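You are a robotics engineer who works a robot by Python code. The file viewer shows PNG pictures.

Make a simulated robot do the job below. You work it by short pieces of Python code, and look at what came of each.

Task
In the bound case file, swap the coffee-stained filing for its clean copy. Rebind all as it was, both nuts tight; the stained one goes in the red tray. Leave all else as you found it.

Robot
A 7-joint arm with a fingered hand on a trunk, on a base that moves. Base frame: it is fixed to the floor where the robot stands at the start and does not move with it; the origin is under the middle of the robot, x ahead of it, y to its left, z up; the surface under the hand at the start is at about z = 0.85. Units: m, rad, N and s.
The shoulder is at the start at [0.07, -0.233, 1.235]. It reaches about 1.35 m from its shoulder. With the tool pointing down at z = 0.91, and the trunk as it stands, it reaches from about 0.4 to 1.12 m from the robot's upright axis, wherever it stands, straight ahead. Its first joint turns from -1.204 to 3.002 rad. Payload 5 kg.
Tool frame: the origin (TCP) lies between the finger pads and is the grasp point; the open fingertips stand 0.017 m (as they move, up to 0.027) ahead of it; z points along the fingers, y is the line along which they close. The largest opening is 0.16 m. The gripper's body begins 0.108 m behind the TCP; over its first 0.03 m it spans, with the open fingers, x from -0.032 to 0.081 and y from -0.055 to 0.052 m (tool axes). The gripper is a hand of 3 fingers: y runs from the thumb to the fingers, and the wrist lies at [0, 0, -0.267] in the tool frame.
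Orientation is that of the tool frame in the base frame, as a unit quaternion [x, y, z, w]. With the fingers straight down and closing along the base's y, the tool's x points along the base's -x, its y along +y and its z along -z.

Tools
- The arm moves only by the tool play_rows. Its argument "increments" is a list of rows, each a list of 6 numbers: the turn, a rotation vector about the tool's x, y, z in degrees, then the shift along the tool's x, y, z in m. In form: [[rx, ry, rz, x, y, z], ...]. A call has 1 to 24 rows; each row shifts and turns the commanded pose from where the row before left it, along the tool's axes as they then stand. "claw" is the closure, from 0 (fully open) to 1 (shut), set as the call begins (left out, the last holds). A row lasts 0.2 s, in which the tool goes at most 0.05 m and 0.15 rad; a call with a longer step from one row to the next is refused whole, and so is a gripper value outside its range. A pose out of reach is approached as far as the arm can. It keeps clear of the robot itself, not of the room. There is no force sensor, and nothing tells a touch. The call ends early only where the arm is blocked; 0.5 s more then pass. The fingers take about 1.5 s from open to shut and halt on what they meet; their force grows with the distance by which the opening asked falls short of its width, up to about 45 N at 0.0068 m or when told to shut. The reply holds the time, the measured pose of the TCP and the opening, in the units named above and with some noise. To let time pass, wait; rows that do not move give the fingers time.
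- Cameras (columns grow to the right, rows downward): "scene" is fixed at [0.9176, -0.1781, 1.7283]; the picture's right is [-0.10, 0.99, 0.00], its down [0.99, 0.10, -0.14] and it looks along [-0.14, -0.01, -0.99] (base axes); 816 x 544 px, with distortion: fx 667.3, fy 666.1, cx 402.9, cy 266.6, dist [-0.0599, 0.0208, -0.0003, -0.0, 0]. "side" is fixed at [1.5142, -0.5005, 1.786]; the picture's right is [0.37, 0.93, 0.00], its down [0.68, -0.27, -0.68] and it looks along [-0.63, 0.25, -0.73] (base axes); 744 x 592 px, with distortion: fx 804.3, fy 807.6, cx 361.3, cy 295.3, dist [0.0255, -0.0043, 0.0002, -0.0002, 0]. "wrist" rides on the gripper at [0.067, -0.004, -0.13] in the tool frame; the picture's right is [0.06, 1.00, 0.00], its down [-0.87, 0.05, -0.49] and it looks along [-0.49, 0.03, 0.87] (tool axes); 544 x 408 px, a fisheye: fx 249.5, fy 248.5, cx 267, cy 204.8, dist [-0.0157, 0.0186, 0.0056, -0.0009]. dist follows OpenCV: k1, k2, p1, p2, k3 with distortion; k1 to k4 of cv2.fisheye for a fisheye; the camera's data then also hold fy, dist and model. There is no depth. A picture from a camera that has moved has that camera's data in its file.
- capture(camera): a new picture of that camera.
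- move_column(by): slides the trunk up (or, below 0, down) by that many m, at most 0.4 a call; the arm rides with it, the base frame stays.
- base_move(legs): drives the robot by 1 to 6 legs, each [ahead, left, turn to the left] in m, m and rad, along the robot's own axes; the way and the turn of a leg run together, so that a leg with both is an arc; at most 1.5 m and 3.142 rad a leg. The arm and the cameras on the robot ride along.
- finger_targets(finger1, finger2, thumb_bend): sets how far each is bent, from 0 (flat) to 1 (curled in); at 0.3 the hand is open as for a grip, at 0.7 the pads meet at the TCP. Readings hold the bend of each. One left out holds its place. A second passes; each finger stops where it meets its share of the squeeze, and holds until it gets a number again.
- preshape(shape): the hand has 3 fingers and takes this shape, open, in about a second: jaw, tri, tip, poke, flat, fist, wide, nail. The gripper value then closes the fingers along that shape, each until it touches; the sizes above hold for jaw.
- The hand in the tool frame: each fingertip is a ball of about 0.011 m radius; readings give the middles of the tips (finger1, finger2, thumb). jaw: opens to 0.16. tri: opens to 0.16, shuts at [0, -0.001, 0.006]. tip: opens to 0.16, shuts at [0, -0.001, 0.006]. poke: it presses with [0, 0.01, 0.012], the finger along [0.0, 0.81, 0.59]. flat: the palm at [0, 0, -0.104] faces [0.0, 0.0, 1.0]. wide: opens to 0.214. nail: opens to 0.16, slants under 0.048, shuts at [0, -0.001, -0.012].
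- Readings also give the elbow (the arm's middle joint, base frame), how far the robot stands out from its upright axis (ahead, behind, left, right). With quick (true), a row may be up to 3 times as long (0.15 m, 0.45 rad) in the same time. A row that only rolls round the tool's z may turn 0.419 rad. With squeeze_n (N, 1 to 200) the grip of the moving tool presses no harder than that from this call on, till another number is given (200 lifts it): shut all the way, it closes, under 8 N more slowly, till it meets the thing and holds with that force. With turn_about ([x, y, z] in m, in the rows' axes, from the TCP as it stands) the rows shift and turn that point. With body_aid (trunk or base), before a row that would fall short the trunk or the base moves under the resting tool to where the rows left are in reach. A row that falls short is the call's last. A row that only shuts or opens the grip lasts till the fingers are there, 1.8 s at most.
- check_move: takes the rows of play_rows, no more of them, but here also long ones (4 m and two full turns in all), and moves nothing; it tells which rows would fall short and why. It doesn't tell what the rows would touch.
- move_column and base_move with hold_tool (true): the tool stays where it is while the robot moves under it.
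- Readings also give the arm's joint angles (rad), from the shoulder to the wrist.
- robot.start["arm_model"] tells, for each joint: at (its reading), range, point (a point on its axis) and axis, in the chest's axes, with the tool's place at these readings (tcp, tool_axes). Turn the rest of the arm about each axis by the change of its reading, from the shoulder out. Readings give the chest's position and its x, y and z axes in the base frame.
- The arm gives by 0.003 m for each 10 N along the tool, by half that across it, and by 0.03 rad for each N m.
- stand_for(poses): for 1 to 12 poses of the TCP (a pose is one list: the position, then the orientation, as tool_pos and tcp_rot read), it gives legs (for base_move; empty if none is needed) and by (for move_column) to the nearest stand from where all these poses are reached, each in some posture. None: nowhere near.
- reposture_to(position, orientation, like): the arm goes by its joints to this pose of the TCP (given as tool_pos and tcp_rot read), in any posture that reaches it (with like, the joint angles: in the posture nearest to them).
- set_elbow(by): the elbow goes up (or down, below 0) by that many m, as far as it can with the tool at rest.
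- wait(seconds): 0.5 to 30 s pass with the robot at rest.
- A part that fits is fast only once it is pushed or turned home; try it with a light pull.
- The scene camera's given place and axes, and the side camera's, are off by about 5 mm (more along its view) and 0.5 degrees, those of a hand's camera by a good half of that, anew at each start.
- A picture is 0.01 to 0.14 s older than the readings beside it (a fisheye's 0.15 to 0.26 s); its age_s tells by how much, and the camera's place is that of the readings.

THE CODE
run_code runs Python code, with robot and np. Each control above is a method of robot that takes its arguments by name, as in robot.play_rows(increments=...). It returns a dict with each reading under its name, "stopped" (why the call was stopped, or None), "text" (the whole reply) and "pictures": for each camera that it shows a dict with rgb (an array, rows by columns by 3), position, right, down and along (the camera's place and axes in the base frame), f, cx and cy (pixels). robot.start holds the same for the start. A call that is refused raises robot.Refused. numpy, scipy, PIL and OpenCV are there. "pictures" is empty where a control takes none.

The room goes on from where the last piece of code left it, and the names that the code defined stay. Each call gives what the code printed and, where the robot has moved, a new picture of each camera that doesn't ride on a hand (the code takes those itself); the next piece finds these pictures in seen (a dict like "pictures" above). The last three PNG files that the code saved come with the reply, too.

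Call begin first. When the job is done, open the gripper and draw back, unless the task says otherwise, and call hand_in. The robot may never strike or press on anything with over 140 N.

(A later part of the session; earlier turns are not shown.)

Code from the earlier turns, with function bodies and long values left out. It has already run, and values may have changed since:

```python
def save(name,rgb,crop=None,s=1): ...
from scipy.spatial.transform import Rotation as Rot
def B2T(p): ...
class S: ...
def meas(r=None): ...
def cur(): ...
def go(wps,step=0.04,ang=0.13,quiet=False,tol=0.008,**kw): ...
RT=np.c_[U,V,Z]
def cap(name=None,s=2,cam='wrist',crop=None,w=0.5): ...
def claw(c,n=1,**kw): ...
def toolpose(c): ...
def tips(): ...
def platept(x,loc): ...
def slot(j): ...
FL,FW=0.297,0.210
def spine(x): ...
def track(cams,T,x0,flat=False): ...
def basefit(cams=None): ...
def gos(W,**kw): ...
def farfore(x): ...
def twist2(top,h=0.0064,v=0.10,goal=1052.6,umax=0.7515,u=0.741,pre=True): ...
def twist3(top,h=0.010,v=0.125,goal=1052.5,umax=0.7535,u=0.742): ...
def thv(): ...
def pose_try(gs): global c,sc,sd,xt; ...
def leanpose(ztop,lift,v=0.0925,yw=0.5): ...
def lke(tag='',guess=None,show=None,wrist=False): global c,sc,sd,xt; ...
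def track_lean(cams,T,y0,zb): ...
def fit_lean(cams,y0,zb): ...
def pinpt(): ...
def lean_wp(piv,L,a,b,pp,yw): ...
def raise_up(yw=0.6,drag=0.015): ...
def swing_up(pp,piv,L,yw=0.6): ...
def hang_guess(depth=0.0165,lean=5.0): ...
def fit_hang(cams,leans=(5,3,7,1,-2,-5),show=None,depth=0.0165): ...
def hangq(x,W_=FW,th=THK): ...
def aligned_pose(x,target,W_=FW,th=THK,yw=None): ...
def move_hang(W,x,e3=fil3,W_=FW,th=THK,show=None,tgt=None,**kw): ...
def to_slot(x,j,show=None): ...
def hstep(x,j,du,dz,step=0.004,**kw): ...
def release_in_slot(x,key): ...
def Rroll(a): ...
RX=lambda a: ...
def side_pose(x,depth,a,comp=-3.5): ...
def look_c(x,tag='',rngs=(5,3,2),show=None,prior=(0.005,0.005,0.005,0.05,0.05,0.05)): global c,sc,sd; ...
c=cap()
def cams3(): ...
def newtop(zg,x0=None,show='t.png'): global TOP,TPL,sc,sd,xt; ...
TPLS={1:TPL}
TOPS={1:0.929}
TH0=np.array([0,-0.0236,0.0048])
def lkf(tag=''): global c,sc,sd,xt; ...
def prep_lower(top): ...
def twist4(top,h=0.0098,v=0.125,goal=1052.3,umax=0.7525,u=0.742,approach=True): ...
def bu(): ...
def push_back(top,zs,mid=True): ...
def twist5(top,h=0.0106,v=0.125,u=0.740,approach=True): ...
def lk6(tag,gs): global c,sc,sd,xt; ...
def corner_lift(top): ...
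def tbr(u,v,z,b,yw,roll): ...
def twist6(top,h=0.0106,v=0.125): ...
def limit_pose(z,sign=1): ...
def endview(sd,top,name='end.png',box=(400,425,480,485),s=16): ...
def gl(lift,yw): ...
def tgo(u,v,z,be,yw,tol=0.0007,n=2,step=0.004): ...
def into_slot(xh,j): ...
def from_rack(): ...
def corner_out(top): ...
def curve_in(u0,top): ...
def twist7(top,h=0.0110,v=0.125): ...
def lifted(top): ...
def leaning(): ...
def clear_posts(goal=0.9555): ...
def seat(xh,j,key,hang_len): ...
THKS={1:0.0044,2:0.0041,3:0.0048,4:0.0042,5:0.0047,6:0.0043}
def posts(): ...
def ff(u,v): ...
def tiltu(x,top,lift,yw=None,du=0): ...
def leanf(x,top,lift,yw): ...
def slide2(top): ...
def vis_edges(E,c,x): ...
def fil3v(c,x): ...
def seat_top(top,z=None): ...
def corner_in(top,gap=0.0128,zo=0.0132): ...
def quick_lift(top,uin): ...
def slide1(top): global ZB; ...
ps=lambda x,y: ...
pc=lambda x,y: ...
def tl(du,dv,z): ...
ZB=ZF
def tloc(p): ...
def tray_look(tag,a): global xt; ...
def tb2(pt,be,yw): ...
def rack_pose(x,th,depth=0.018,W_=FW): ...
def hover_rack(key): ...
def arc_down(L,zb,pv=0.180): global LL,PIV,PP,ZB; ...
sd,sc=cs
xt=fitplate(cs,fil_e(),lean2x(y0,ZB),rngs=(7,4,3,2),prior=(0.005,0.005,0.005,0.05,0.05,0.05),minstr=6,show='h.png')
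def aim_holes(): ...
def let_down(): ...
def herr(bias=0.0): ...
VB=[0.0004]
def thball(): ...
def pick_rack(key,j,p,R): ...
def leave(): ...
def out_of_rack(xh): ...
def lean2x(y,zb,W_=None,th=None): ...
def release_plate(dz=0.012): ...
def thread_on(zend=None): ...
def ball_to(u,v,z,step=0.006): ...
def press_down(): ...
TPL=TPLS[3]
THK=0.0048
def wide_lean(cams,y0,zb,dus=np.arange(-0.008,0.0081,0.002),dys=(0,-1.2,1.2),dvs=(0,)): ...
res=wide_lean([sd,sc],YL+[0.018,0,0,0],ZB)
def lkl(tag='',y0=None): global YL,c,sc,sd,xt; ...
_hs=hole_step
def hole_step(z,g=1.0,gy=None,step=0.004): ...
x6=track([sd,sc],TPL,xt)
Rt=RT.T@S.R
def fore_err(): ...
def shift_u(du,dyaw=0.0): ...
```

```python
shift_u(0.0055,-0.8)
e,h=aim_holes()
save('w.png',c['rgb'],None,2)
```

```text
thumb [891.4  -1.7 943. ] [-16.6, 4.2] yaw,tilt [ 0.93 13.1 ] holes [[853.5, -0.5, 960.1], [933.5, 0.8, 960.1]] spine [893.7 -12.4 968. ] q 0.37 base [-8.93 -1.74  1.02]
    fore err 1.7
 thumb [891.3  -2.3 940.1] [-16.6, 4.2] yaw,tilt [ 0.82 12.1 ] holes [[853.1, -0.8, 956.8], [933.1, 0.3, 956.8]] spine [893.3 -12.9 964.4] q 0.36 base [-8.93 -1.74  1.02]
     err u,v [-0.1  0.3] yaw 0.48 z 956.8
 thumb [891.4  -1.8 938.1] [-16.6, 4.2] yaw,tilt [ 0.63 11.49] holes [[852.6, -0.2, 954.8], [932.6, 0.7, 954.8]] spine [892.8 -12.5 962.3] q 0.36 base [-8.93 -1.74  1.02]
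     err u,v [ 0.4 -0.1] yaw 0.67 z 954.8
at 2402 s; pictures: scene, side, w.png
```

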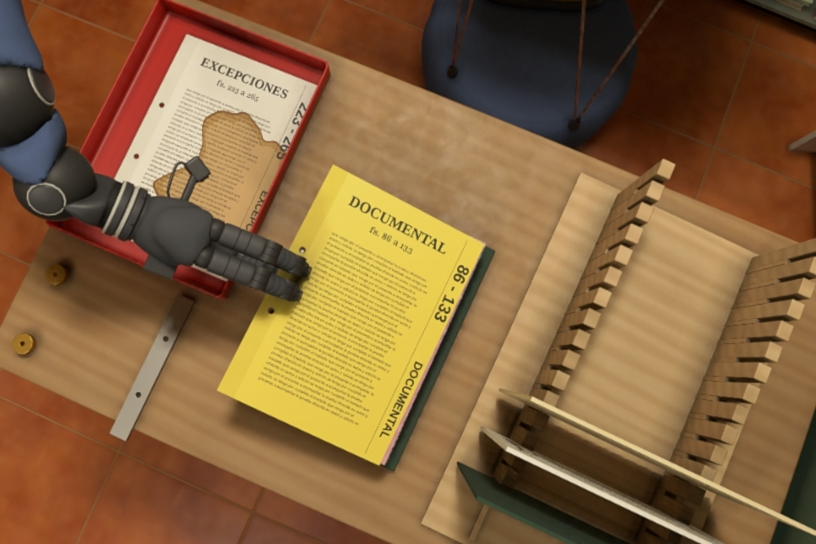

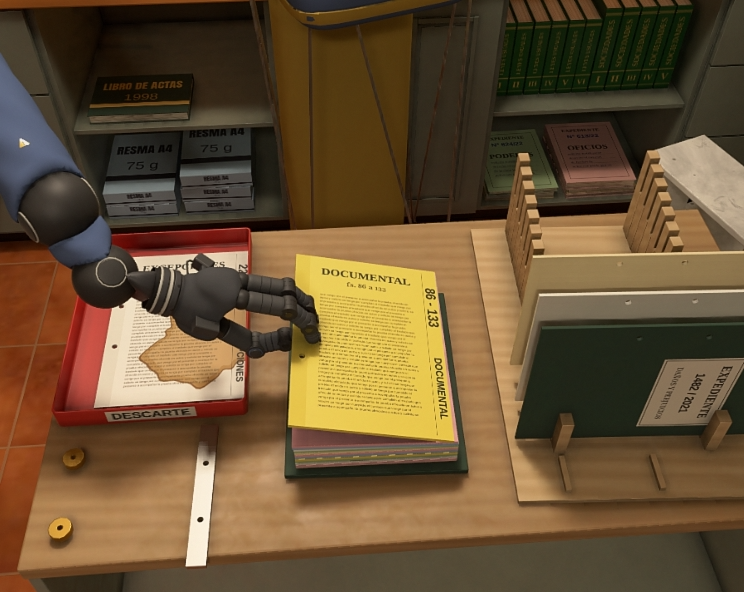

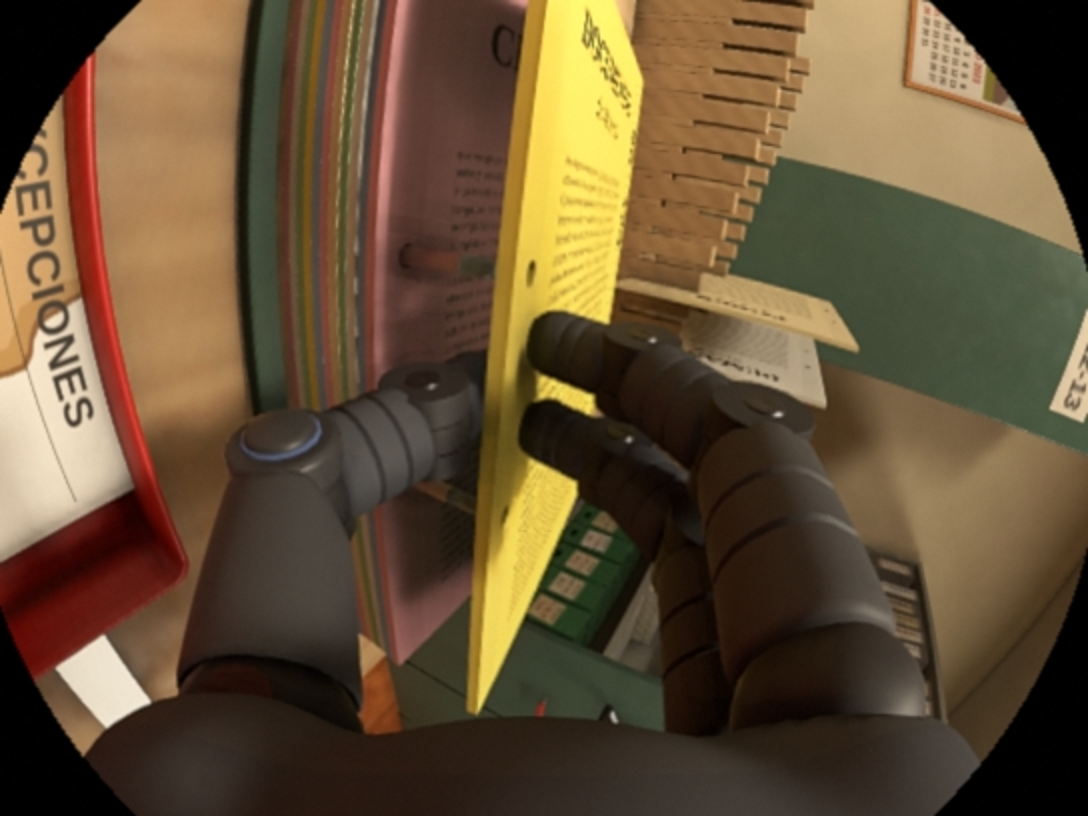

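```python
thread_on(ZB+0.0237)
save('w.png',c['rgb'],None,2)
```

```text
thumb [890.9  -1.6 932.6] [-16.6, 4.2] yaw,tilt [0.64 9.68] holes [[853.0, -0.1, 948.7], [933.0, 0.8, 948.7]] spine [893.1 -12.6 955.8] q 0.35 base [-8.93 -1.74  1.02]
     err u,v [ 0.1 -0.2] yaw 0.65 z 948.7
 thumb [891.8  -2.3 929.9] [-16.6, 4.2] yaw,tilt [0.83 8.77] holes [[853.7, -0.7, 945.6], [933.7, 0.5, 945.6]] spine [893.9 -13.2 952.5] q 0.36 base [-8.93 -1.74  1.02]
     err u,v [-0.6  0.3] yaw 0.46 z 945.6
 thumb [891.6  -2.9 925.8] [-16.5, 4.5] yaw,tilt [0.69 7.61] holes [[853.2, -0.6, 941.7], [933.2, 0.4, 941.7]] spine [893.4 -13.3 948.3] q 0.35 base [-8.92 -1.74  1.02]
     err u,v [-0.2  0.7] yaw 0.6 z 941.7
 thumb [891.2  -1.2 925.1] [-16.5, 4.5] yaw,tilt [0.72 7.34] holes [[852.7, -0.1, 940.8], [932.7, 0.9, 940.8]] spine [892.9 -12.8 947.3] q 0.36 base [-8.94 -1.72  1.02]
     err u,v [0.3 0.2] yaw 0.57 z 940.8
at 2407 s; pictures: scene, side, w.png
```

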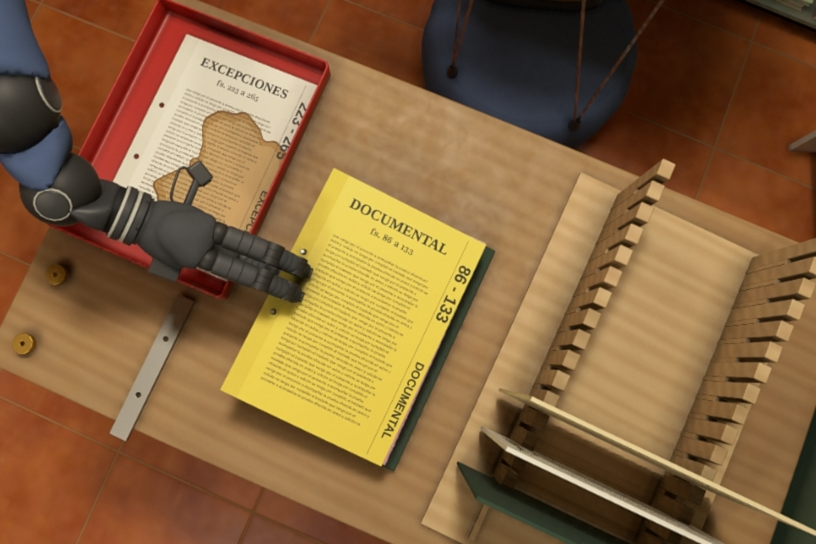

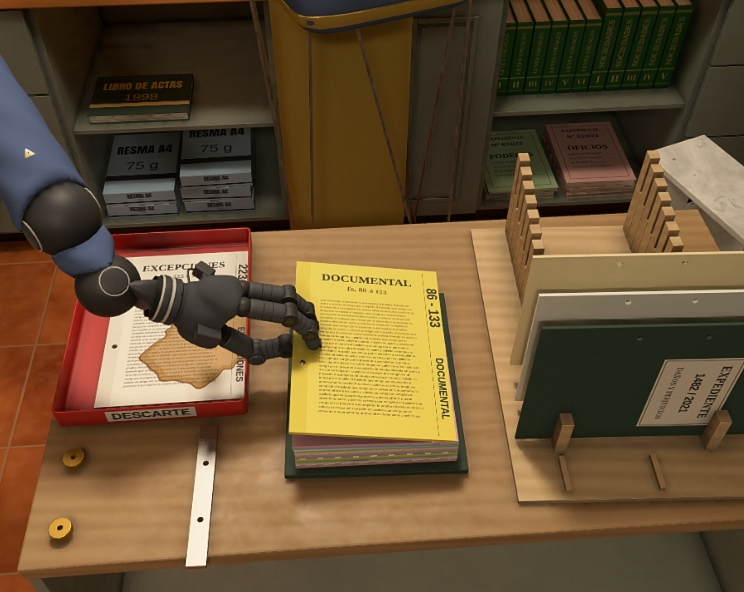

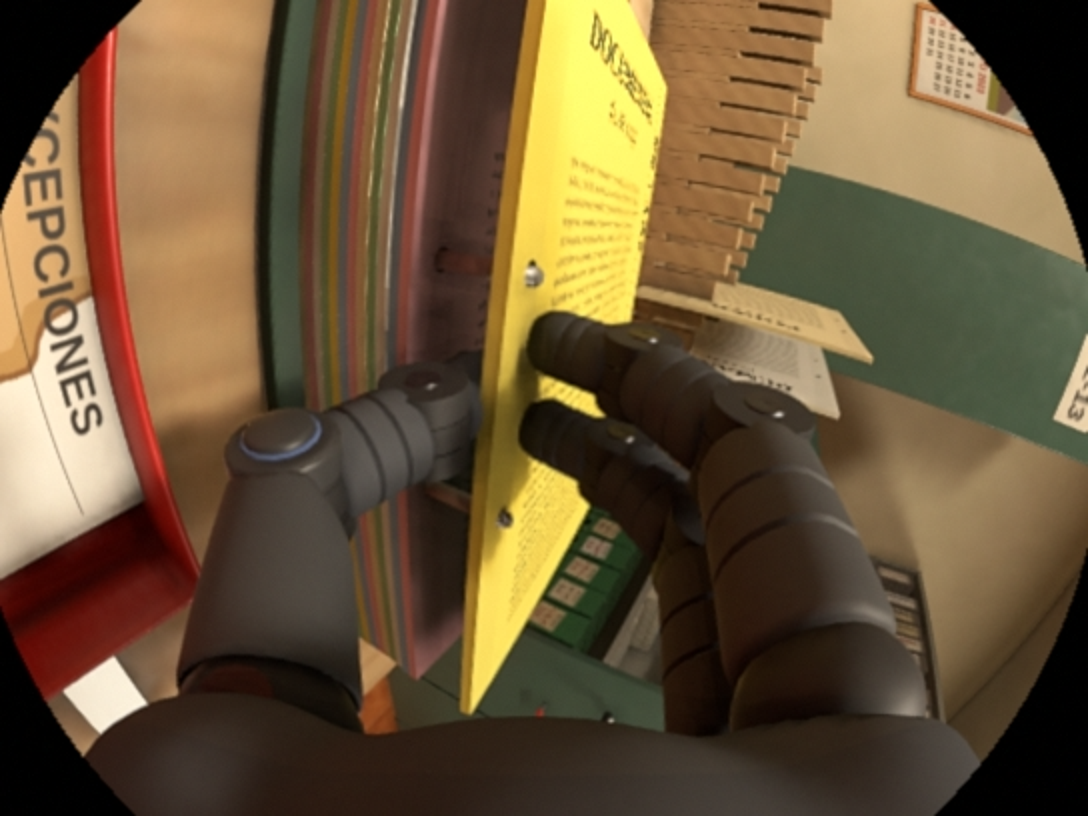

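```python
def flatcheck():
    y=YL.copy();y[3]=0;y2,q2=fit_lean([sd,sc],y,ZB)
    if q2<S.lq-0.05 or (q2<0.5 and S.lq>0.55): lkl('  flat',y2)
    return abs(np.degrees(YL[3]))<0.35 and S.lq<0.6
release_plate()
if not flatcheck(): press_down()
save('w2.png',c['rgb'],None,2);print(flatcheck())
```

```text
open thumb [891.5  -1.7 924.8] [-16.6, 5.4] yaw,tilt [0.78 7.23] holes [[852.8, -0.2, 940.4], [932.8, 0.9, 940.4]] spine [892.9 -13.  946.9] q 0.36 base [-8.94 -1.72  1.02]
ball [891.7   2.3 929.8]
out thumb [891.4  -6.3 922.9] [-16.6, 5.4] yaw,tilt [0.96 6.51] holes [[853.3, -1.2, 937.9], [933.3, 0.1, 937.9]] spine [893.6 -13.9 944.3] q 0.37 base [-8.92 -1.72  1.03]
   ball [891.5  -3.  928.7]
out thumb [890.  -11.5 921.9] [-17.8, 4.9] yaw,tilt [0.96 6.5 ] holes [[853.4, -1.2, 937.9], [933.3, 0.1, 937.9]] spine [893.6 -13.9 944.3] q 0.36 base [-8.93 -1.72  1.02]
   ball [889.6  -8.3 926.5]
out thumb [891.3 -18.5 923.1] [-17.4, 5.4] yaw,tilt [1.   6.51] holes [[853.5, -1.3, 937.9], [933.5, 0.1, 937.9]] spine [893.7 -14.  944.3] q 0.35 base [-8.93 -1.72  1.03]
   ball [890.4 -14.7 928.3]
out thumb [890.7 -23.6 922.3] [-17.2, 5.5] yaw,tilt [1.01 6.51] holes [[853.5, -1.3, 938.0], [933.5, 0.1, 938.0]] spine [893.7 -14.  944.3] q 0.35 base [-8.93 -1.72  1.02]
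   ball [890.2 -19.9 928.2]
out thumb [891.3 -30.4 922.8] [-17.2, 5.5] yaw,tilt [1.01 6.52] holes [[853.5, -1.3, 938.0], [933.5, 0.1, 938.0]] spine [893.7 -14.  944.3] q 0.34 base [-8.93 -1.72  1.02]
   ball [891.1 -26.4 928.3]
out thumb [890.2 -37.9 925.6] [-17.2, 5.5] yaw,tilt [1.01 6.52] holes [[853.5, -1.3, 938.0], [933.5, 0.1, 938.0]] spine [893.7 -14.  944.3] q 0.34 base [-8.94 -1.72  1.02]
   ball [889.3 -34.2 930.6]
above thumb [891.4  -9.1 954.2] [-17.2, 5.5] yaw,tilt [1.01 6.51] holes [[853.5, -1.3, 937.9], [933.5, 0.1, 937.9]] spine [893.7 -14.  944.3] q 0.36 base [-8.92 -1.72  1.02]
press thumb [891.2  -9.1 948.8] [-16.3, 3.9] yaw,tilt [1.02 6.48] holes [[853.5, -1.3, 937.8], [933.5, 0.1, 937.8]] spine [893.7 -14.  944.2] q 0.36 base [-8.93 -1.72  1.02]
   ball [890.3  -5.4 955.2]
press thumb [892.6  -9.7 945.9] [-16.3, 3.9] yaw,tilt [1.27 0.01] holes [[854.1, -1.4, 915.8], [934.1, 0.3, 915.8]] spine [894.4 -14.5 920.6] q 0.35 base [-8.93 -1.72  1.02]
   ball [892.7  -6.6 951.8]
True
at 2423 s; pictures: scene, side, w2.png
```

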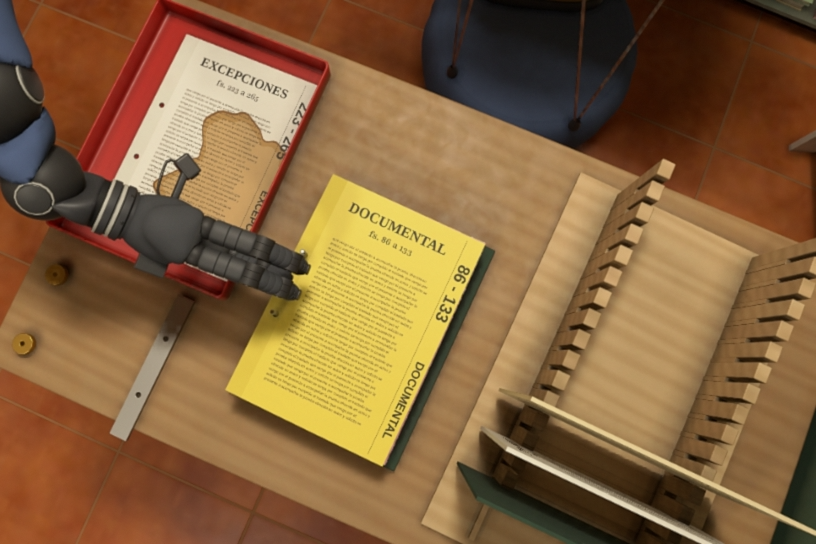

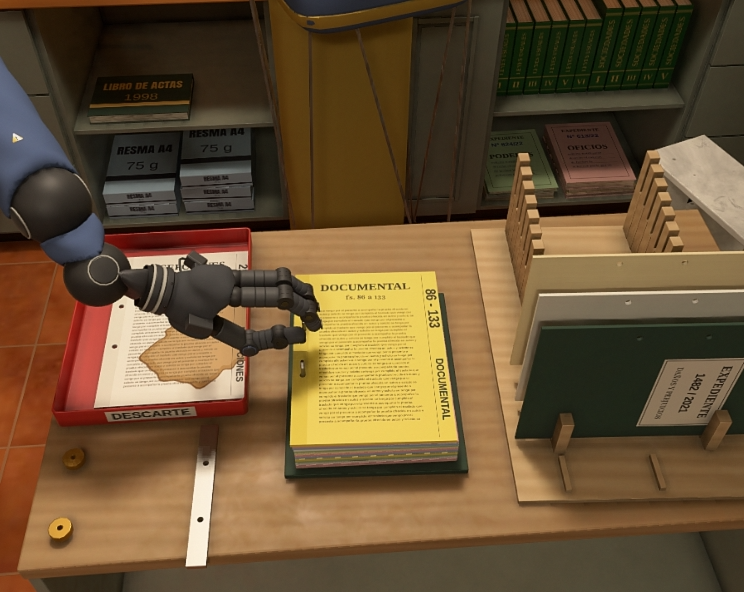

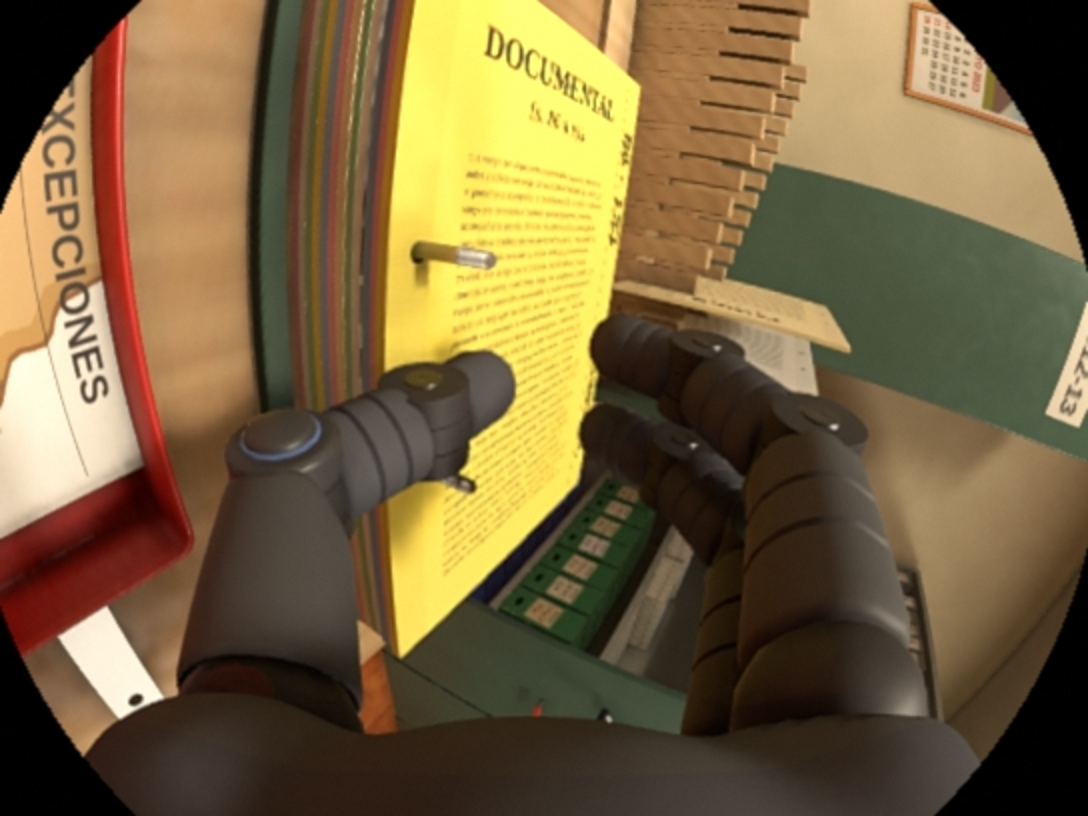

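```python
leave();THK=THKS[2];PK,RKp=hover_rack(2);print(PK)
```

```text
[[15.2, 21.6, 6.2], [-15.0, 21.7, 6.0], [-0.4, -23.5, 4.3]] tool vs aim [-1.1  1.1 41. ]
[0.8917 0.4343 1.0838]
at 2437 s; pictures: scene, side, w.png
```

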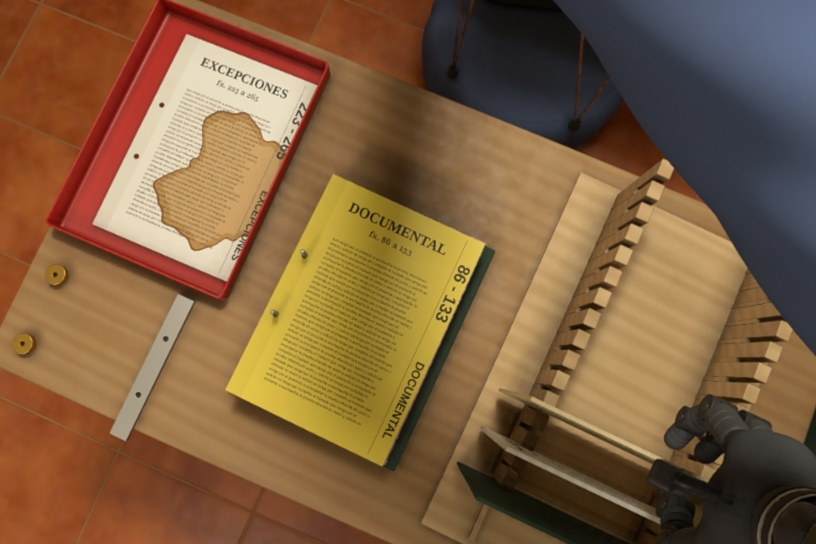

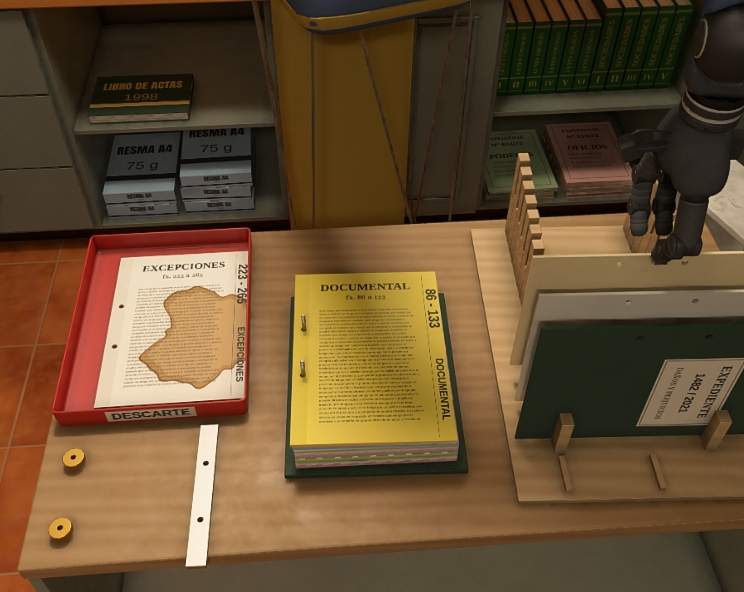

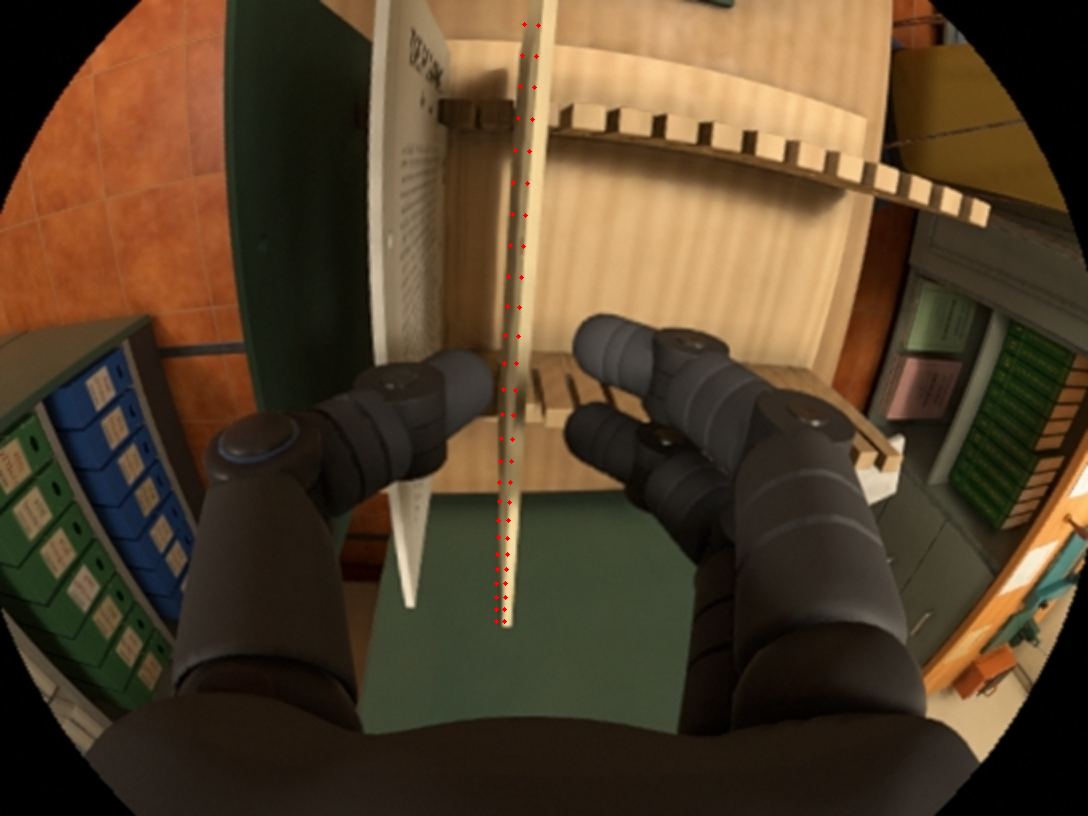

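```python
PK=PK+[-0.0025,0,0]
xh=pick_rack(2,4,PK,RKp)
m,d,t=hangq(xh,FW,THK)
assert m[2]-slot(4)[2]>0.025 and abs(m[0]-slot(4)[0])<0.014
xh,Lh=out_of_rack(xh)
```

```text
[[15.2, 7.0, 4.8], [-14.9, 6.5, 4.9], [0.5, -13.2, 3.0]] 0.0029
bottom [892.1 435.1 905.9] yaw 0.73 roll 0.45 lean 1.7
     sd [0.19 0.09 0.22] [0.09 0.06 0.09] inl 95/130 vs carried [ 1.7 -2.   2. ] vs slot [ -1.   -2.3 -43.1] gap 0.0029
bottom [889.  425.5 991.7] yaw 1.78 roll -2.06 lean 2.67
     sd [0.11 0.15 0.21] [0.09 0.08 0.11] inl 46/81 vs carried [-3.  -9.6  0.8] vs slot [ -4.  -11.9  42.7] gap 0.0029
bottom [ 889.    98.5 1001.6] yaw 1.74 roll -2.51 lean -0.3
     sd [0.14 0.24 0.13] [0.07 0.07 0.11] inl 48/65 vs carried [-3.9 -3.3 -0.7]  gap 0.0026
lean start 5 sd [0.04 0.07 0.08] [0.04 0.03 0.04] inl 165/178
bottom [897.6 110.7 997.4] yaw -0.8 roll -0.59 lean -4.24
pinch pt [ 884.9  110.1 1186.9] bottom [897.6 110.7 997.4] len 0.1898621392311332 [[15.2, 7.0, 4.8], [-14.9, 6.5, 4.9], [0.3, -14.2, 2.8]]
at 2452 s; pictures: scene, side, h.png
```

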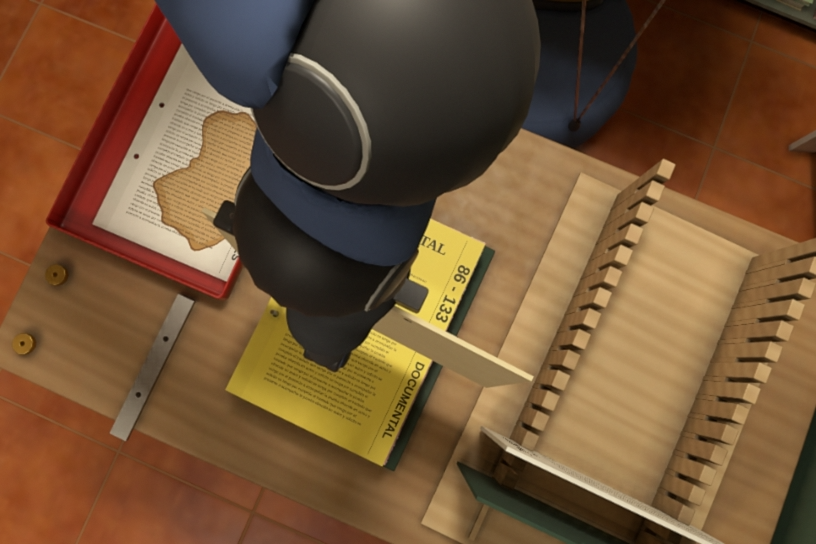

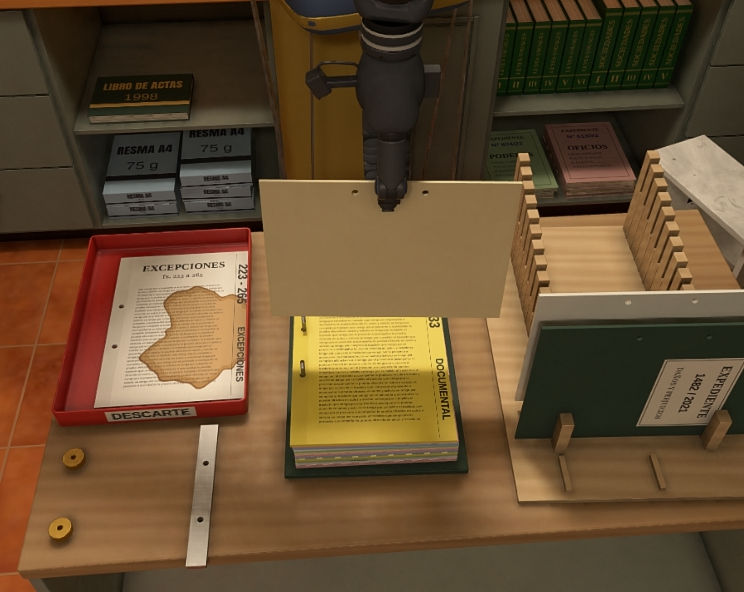

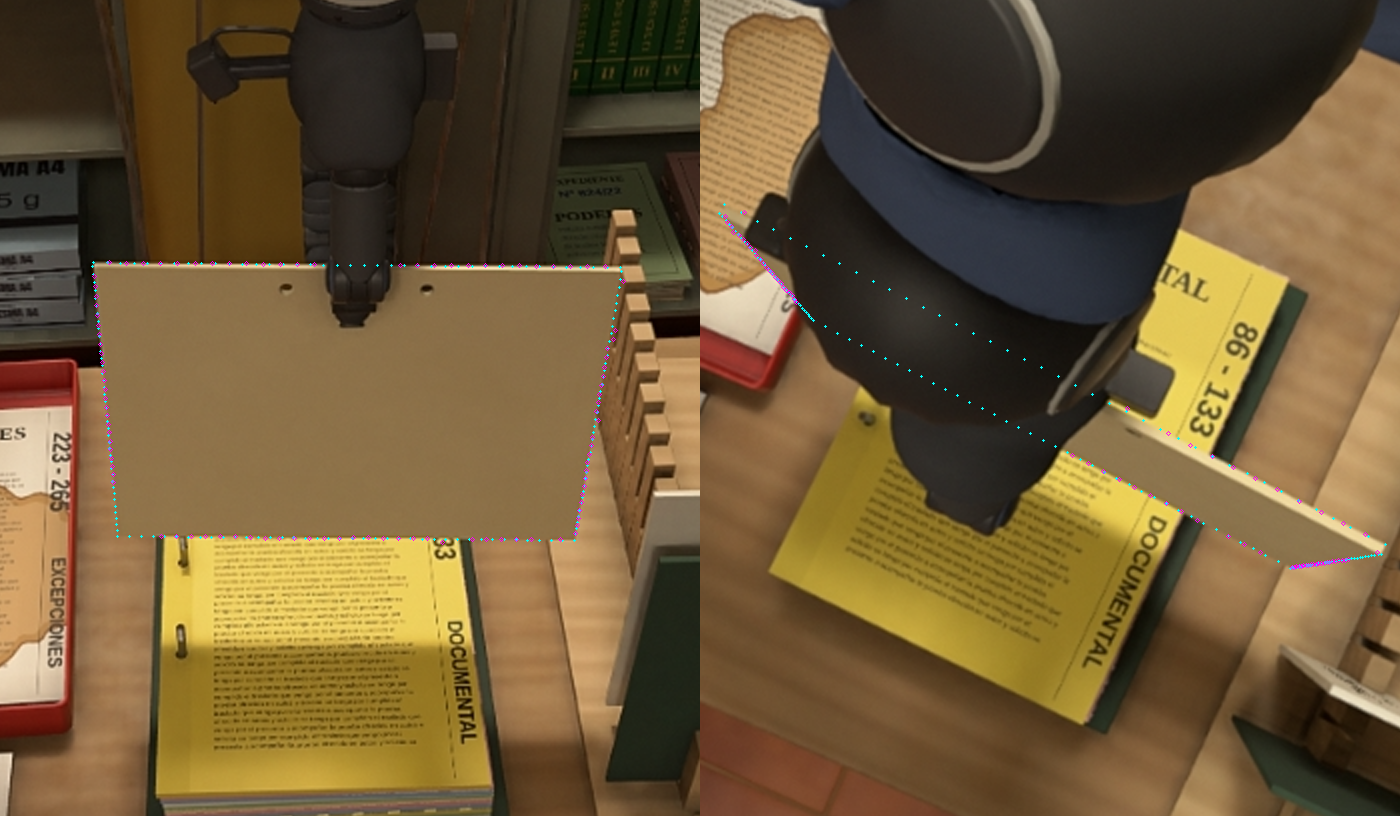

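```python
TPL=TPLS[2];THK=0.0041
y0=arc_down(Lh,zb=TOPS[3]);lkl('',y0)
e,h=herr();print(np.round(e*1000,1),'fore',fore_err())
assert S.lq<0.6 and abs(e[0])<0.008 and abs(e[1])<0.009 and abs(np.degrees(YL[3])-26)<2
claw(1,1,squeeze_n=20);VB[0]=0
e,h=aim_holes()
save('w.png',c['rgb'],None,2)
```

```text
thumb [894.2   4.  989.3] [-14.2, 3.7] yaw,tilt [-0.8  26.35] holes [[856.8, 7.6, 1007.6], [936.8, 6.5, 1007.6]] spine [ 896.6   -3.7 1017.5] q 0.49 base [-8.94 -1.71  1.02]
[-3.7 -7.  36.5] fore 0.010282152511451703
 thumb [890.5  -6.5 955.4] [-16.0, 4.8] yaw,tilt [-1.32 15.33] holes [[852.1, -1.4, 972.4], [932.1, -3.2, 972.4]] spine [891.8 -14.7 980.1] q 0.41 base [-8.95 -1.7   1.03]
     err u,v [0.9 2.3] yaw 2.61 z 972.4
 thumb [890.4  -4.7 949.7] [-16.0, 4.8] yaw,tilt [-0.42 13.06] holes [[852.2, 0.3, 964.9], [932.2, -0.3, 964.9]] spine [892.1 -12.7 972. ] q 0.41 base [-8.93 -1.7   1.03]
     err u,v [0.9 0.1] yaw 1.72 z 964.9
 thumb [891.8  -3.4 944.6] [-16.0, 4.8] yaw,tilt [ 0.23 11.71] holes [[853.5, 0.3, 960.4], [933.5, 0.7, 960.4]] spine [893.5 -12.4 967.2] q 0.4 base [-8.93 -1.7   1.02]
     err u,v [-0.4 -0.3] yaw 1.06 z 960.4
 thumb [892.   -4.7 941.3] [-16.0, 4.8] yaw,tilt [ 0.26 10.51] holes [[852.6, -0.6, 956.3], [932.6, -0.2, 956.3]] spine [892.6 -13.4 962.9] q 0.38 base [-8.93 -1.7   1.03]
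     err u,v [0.5 0.6] yaw 1.04 z 956.3
 thumb [891.5  -3.6 938.5] [-16.0, 4.8] yaw,tilt [ 0.72 10.05] holes [[853.1, 0.2, 954.8], [933.1, 1.2, 954.8]] spine [893.2 -12.3 961.3] q 0.38 base [-8.92 -1.69  1.02]
     err u,v [-0.  -0.5] yaw 0.57 z 954.8
 thumb [892.2  -3.2 939. ] [-16.0, 4.8] yaw,tilt [ 0.77 10.18] holes [[853.1, 0.1, 955.2], [933.1, 1.1, 955.2]] spine [893.3 -12.5 961.7] q 0.39 base [-8.94 -1.7   1.03]
     err u,v [-0.1 -0.4] yaw 0.53 z 955.2
 thumb [892.   -4.1 938.6] [-16.0, 4.8] yaw,tilt [0.82 9.98] holes [[853.3, -0.1, 954.6], [933.3, 1.0, 954.6]] spine [893.5 -12.6 961. ] q 0.38 base [-8.92 -1.69  1.03]
     err u,v [-0.2 -0.2] yaw 0.48 z 954.6
at 2473 s; pictures: scene, side, w.png
```

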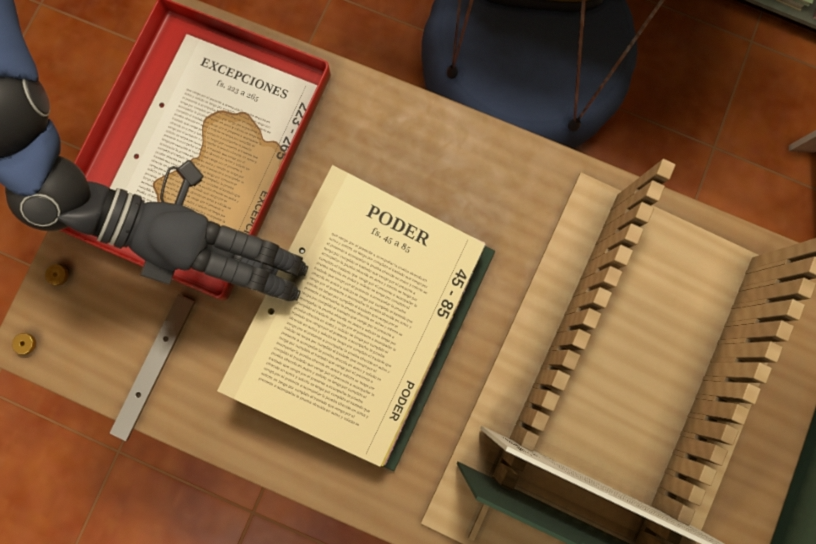

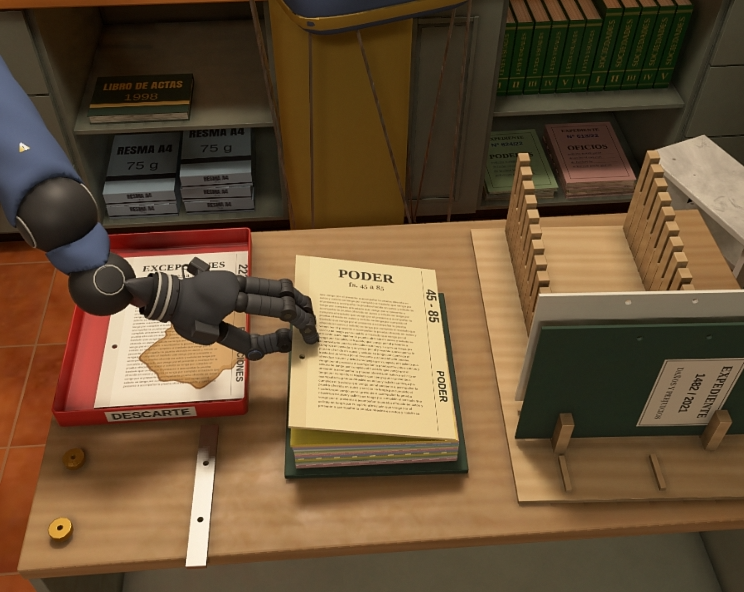

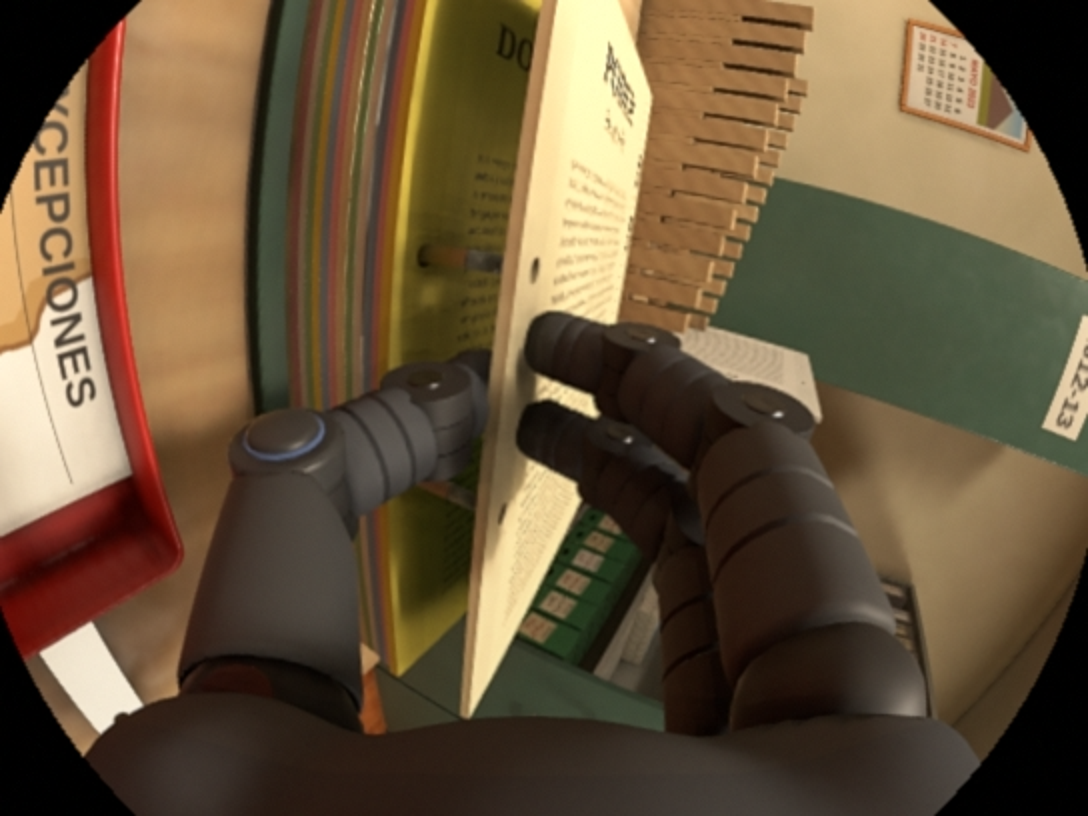

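```python
thread_on(ZB+0.0225);print(np.round(thball()*1000,1))
save('w.png',c['rgb'],None,2)
```

```text
thumb [891.9  -3.9 934.5] [-16.0, 4.8] yaw,tilt [1.14 8.63] holes [[852.5, -0.0, 950.0], [932.5, 1.6, 950.0]] spine [892.8 -12.5 956.1] q 0.38 base [-8.92 -1.68  1.02]
     err u,v [ 0.5 -0.4] yaw 0.15 z 950.0
 thumb [892.2  -4.2 930.2] [-14.6, 4.8] yaw,tilt [1.35 7.66] holes [[853.1, -1.2, 946.7], [933.0, 0.7, 946.7]] spine [893.4 -13.6 952.6] q 0.39 base [-8.92 -1.69  1.03]
     err u,v [0.  0.6] yaw -0.05 z 946.7
 thumb [891.7  -4.7 925.5] [-14.6, 4.8] yaw,tilt [1.41 6.56] holes [[852.9, -1.1, 943.0], [932.8, 0.9, 943.0]] spine [893.2 -13.6 948.6] q 0.34 base [-8.93 -1.68  1.03]
     err u,v [0.2 0.9] yaw -0.11 z 943.0
[890.5  -0.3 933.2]
at 2478 s; pictures: scene, side, w.png
```

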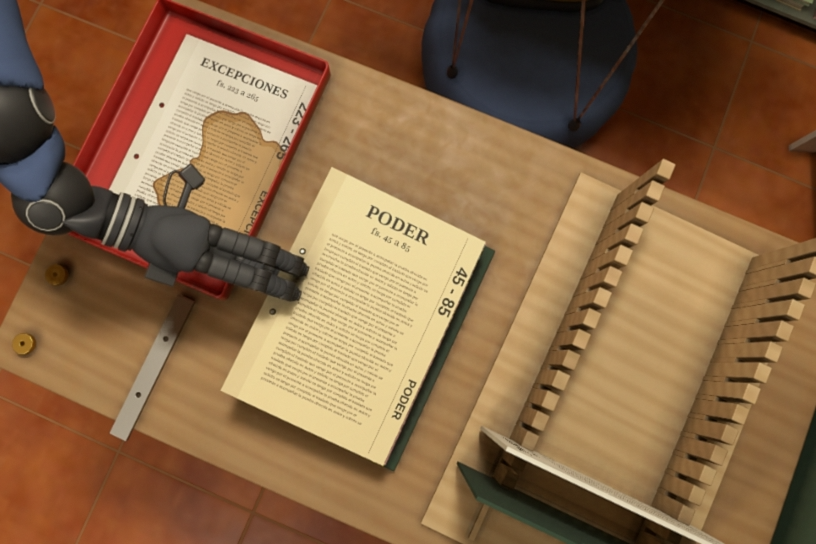

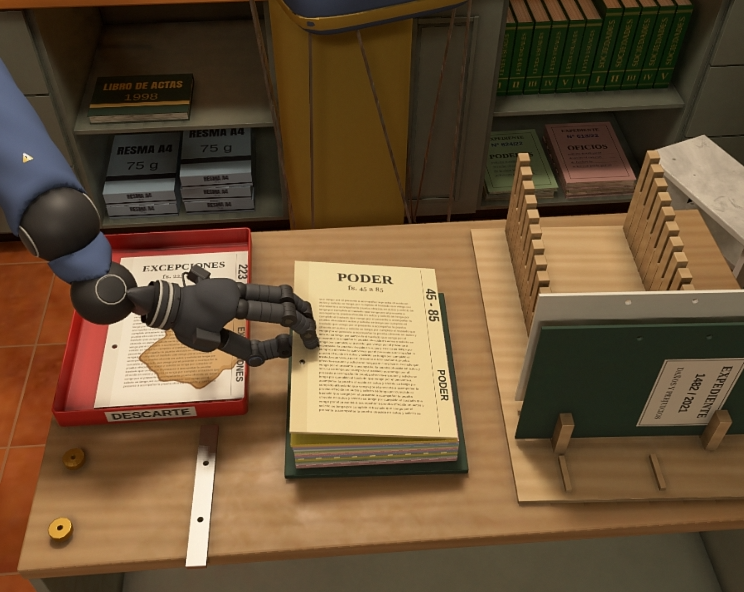

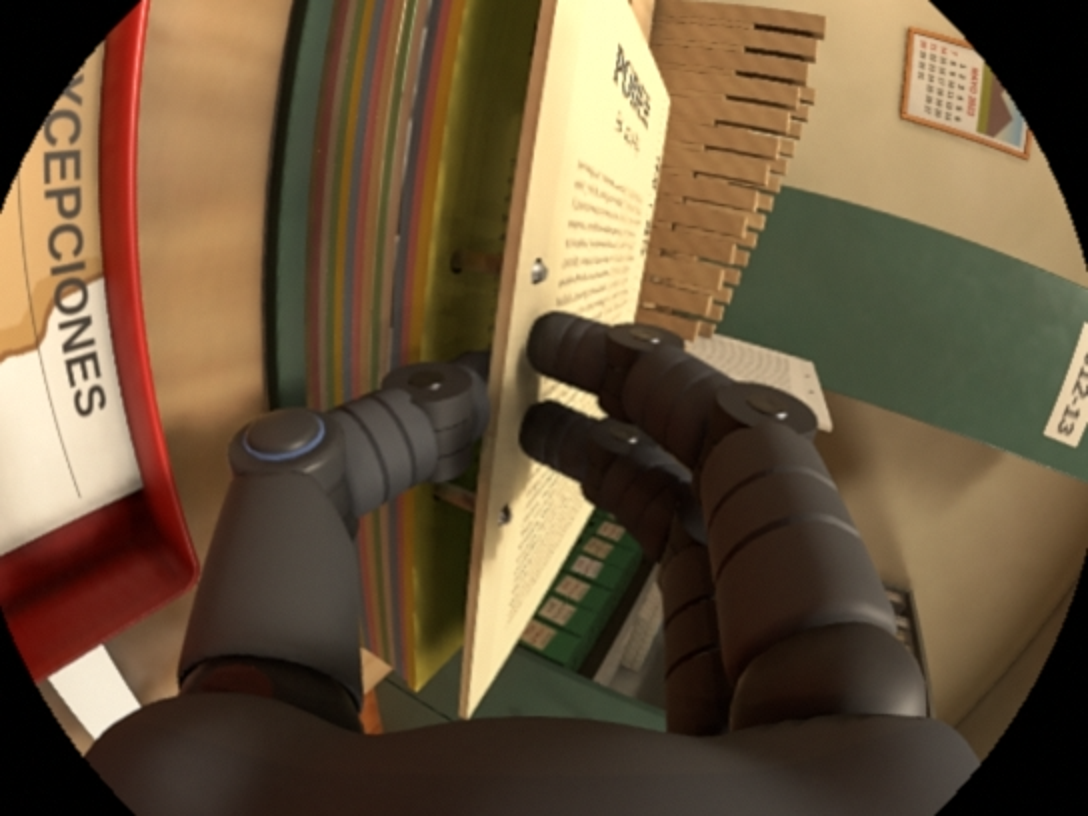

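```python
release_plate(0.0115)
if not flatcheck(): press_down()
save('w2.png',c['rgb'],None,2);print(flatcheck())
```

```text
open thumb [891.4  -3.6 925.7] [-15.9, 4.7] yaw,tilt [1.4  6.85] holes [[852.9, -1.3, 944.0], [932.9, 0.7, 944.0]] spine [893.2 -13.7 949.7] q 0.4 base [-8.93 -1.69  1.03]
ball [890.2   0.4 933. ]
out thumb [891.8  -7.  924.9] [-15.9, 4.7] yaw,tilt [1.42 6.57] holes [[853.1, -1.8, 943.0], [933.1, 0.2, 943.0]] spine [893.4 -14.2 948.7] q 0.39 base [-8.92 -1.69  1.03]
   ball [891.6  -3.8 931.4]
out thumb [891.8 -11.6 926.6] [-15.9, 4.7] yaw,tilt [1.44 6.8 ] holes [[853.2, -1.7, 943.8], [933.2, 0.3, 943.8]] spine [893.5 -14.1 949.5] q 0.4 base [-8.92 -1.69  1.03]
   ball [891.1  -7.7 933.8]
out thumb [892.6 -18.1 925.7] [-15.9, 4.7] yaw,tilt [1.36 6.28] holes [[853.0, -1.8, 942.0], [933.0, 0.1, 942.0]] spine [893.3 -14.3 947.6] q 0.37 base [-8.93 -1.69  1.03]
   ball [891.6 -14.6 932.7]
out thumb [890.8 -24.3 924.6] [-15.9, 4.7] yaw,tilt [1.32 5.34] holes [[852.9, -1.6, 938.8], [932.9, 0.2, 938.8]] spine [893.2 -14.3 944.2] q 0.37 base [-8.92 -1.69  1.02]
   ball [890.1 -20.8 931.5]
out thumb [891.6 -30.6 925.3] [-14.8, 4.2] yaw,tilt [1.26 0.  ] holes [[852.6, -0.0, 920.6], [932.6, 1.7, 920.6]] spine [892.9 -13.1 924.7] q 0.33 base [-8.94 -1.52  0.99]
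   ball [890.  -27.  933.4]
out thumb [890.1 -35.7 924.9] [-14.8, 4.2] yaw,tilt [1.26 0.  ] holes [[852.6, -0.0, 920.6], [932.6, 1.7, 920.6]] spine [892.9 -13.2 924.7] q 0.33 base [-8.94 -1.52  1.  ]
   ball [889.3 -32.3 932.8]
True
at 2487 s; pictures: scene, side, w2.png
```

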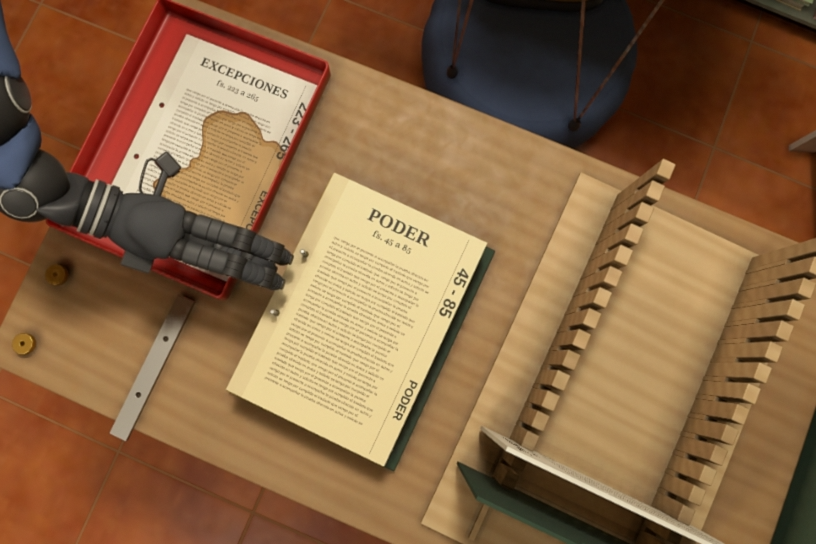

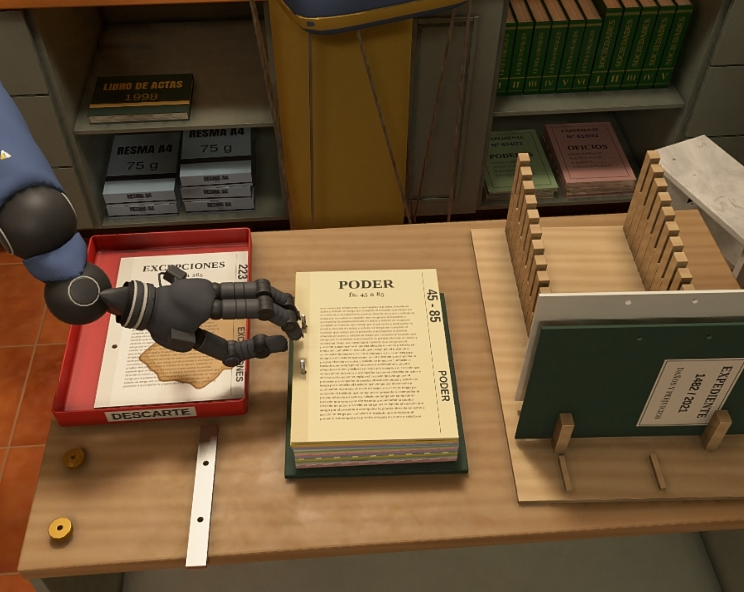

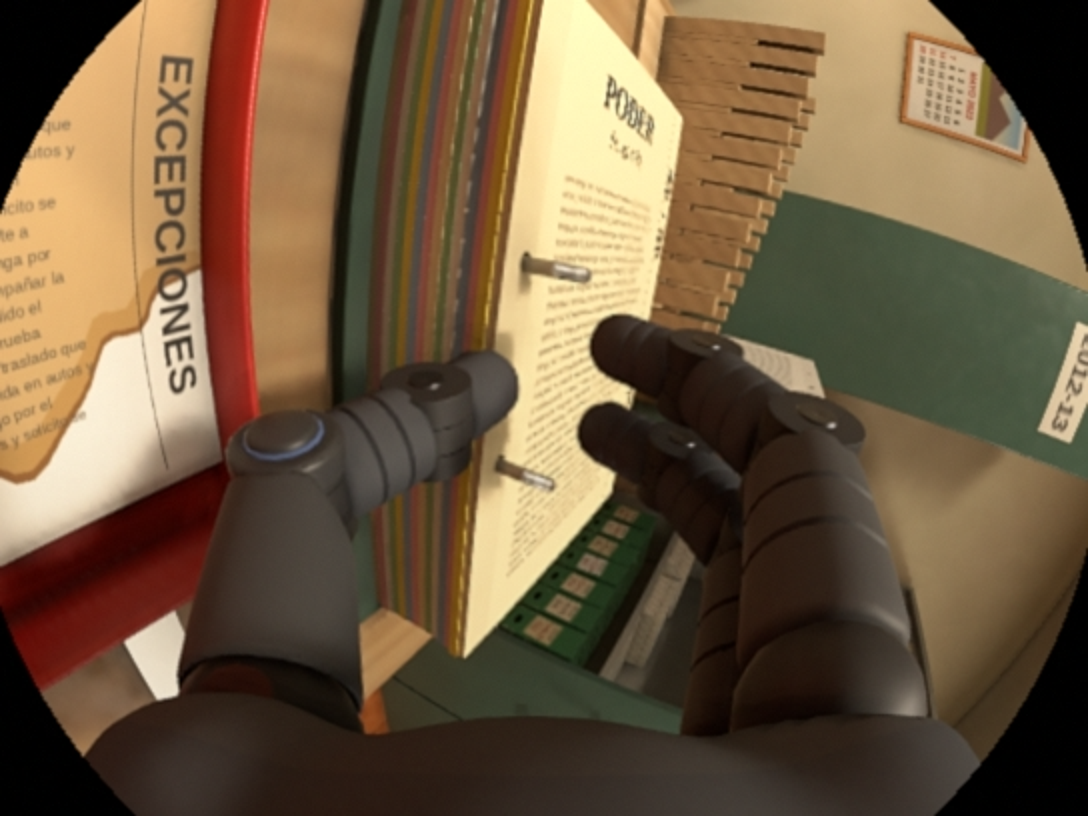

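```python
leave();THK=THKS[1];PK,RKp=hover_rack(1);print(PK)
```

```text
[[14.8, 22.2, 6.9], [-14.8, 22.0, 6.8], [0.5, -22.8, 4.7]] tool vs aim [-0.4  1.9 40.9]
[0.9404 0.4372 1.0698]
at 2502 s; pictures: scene, side, w.png
```

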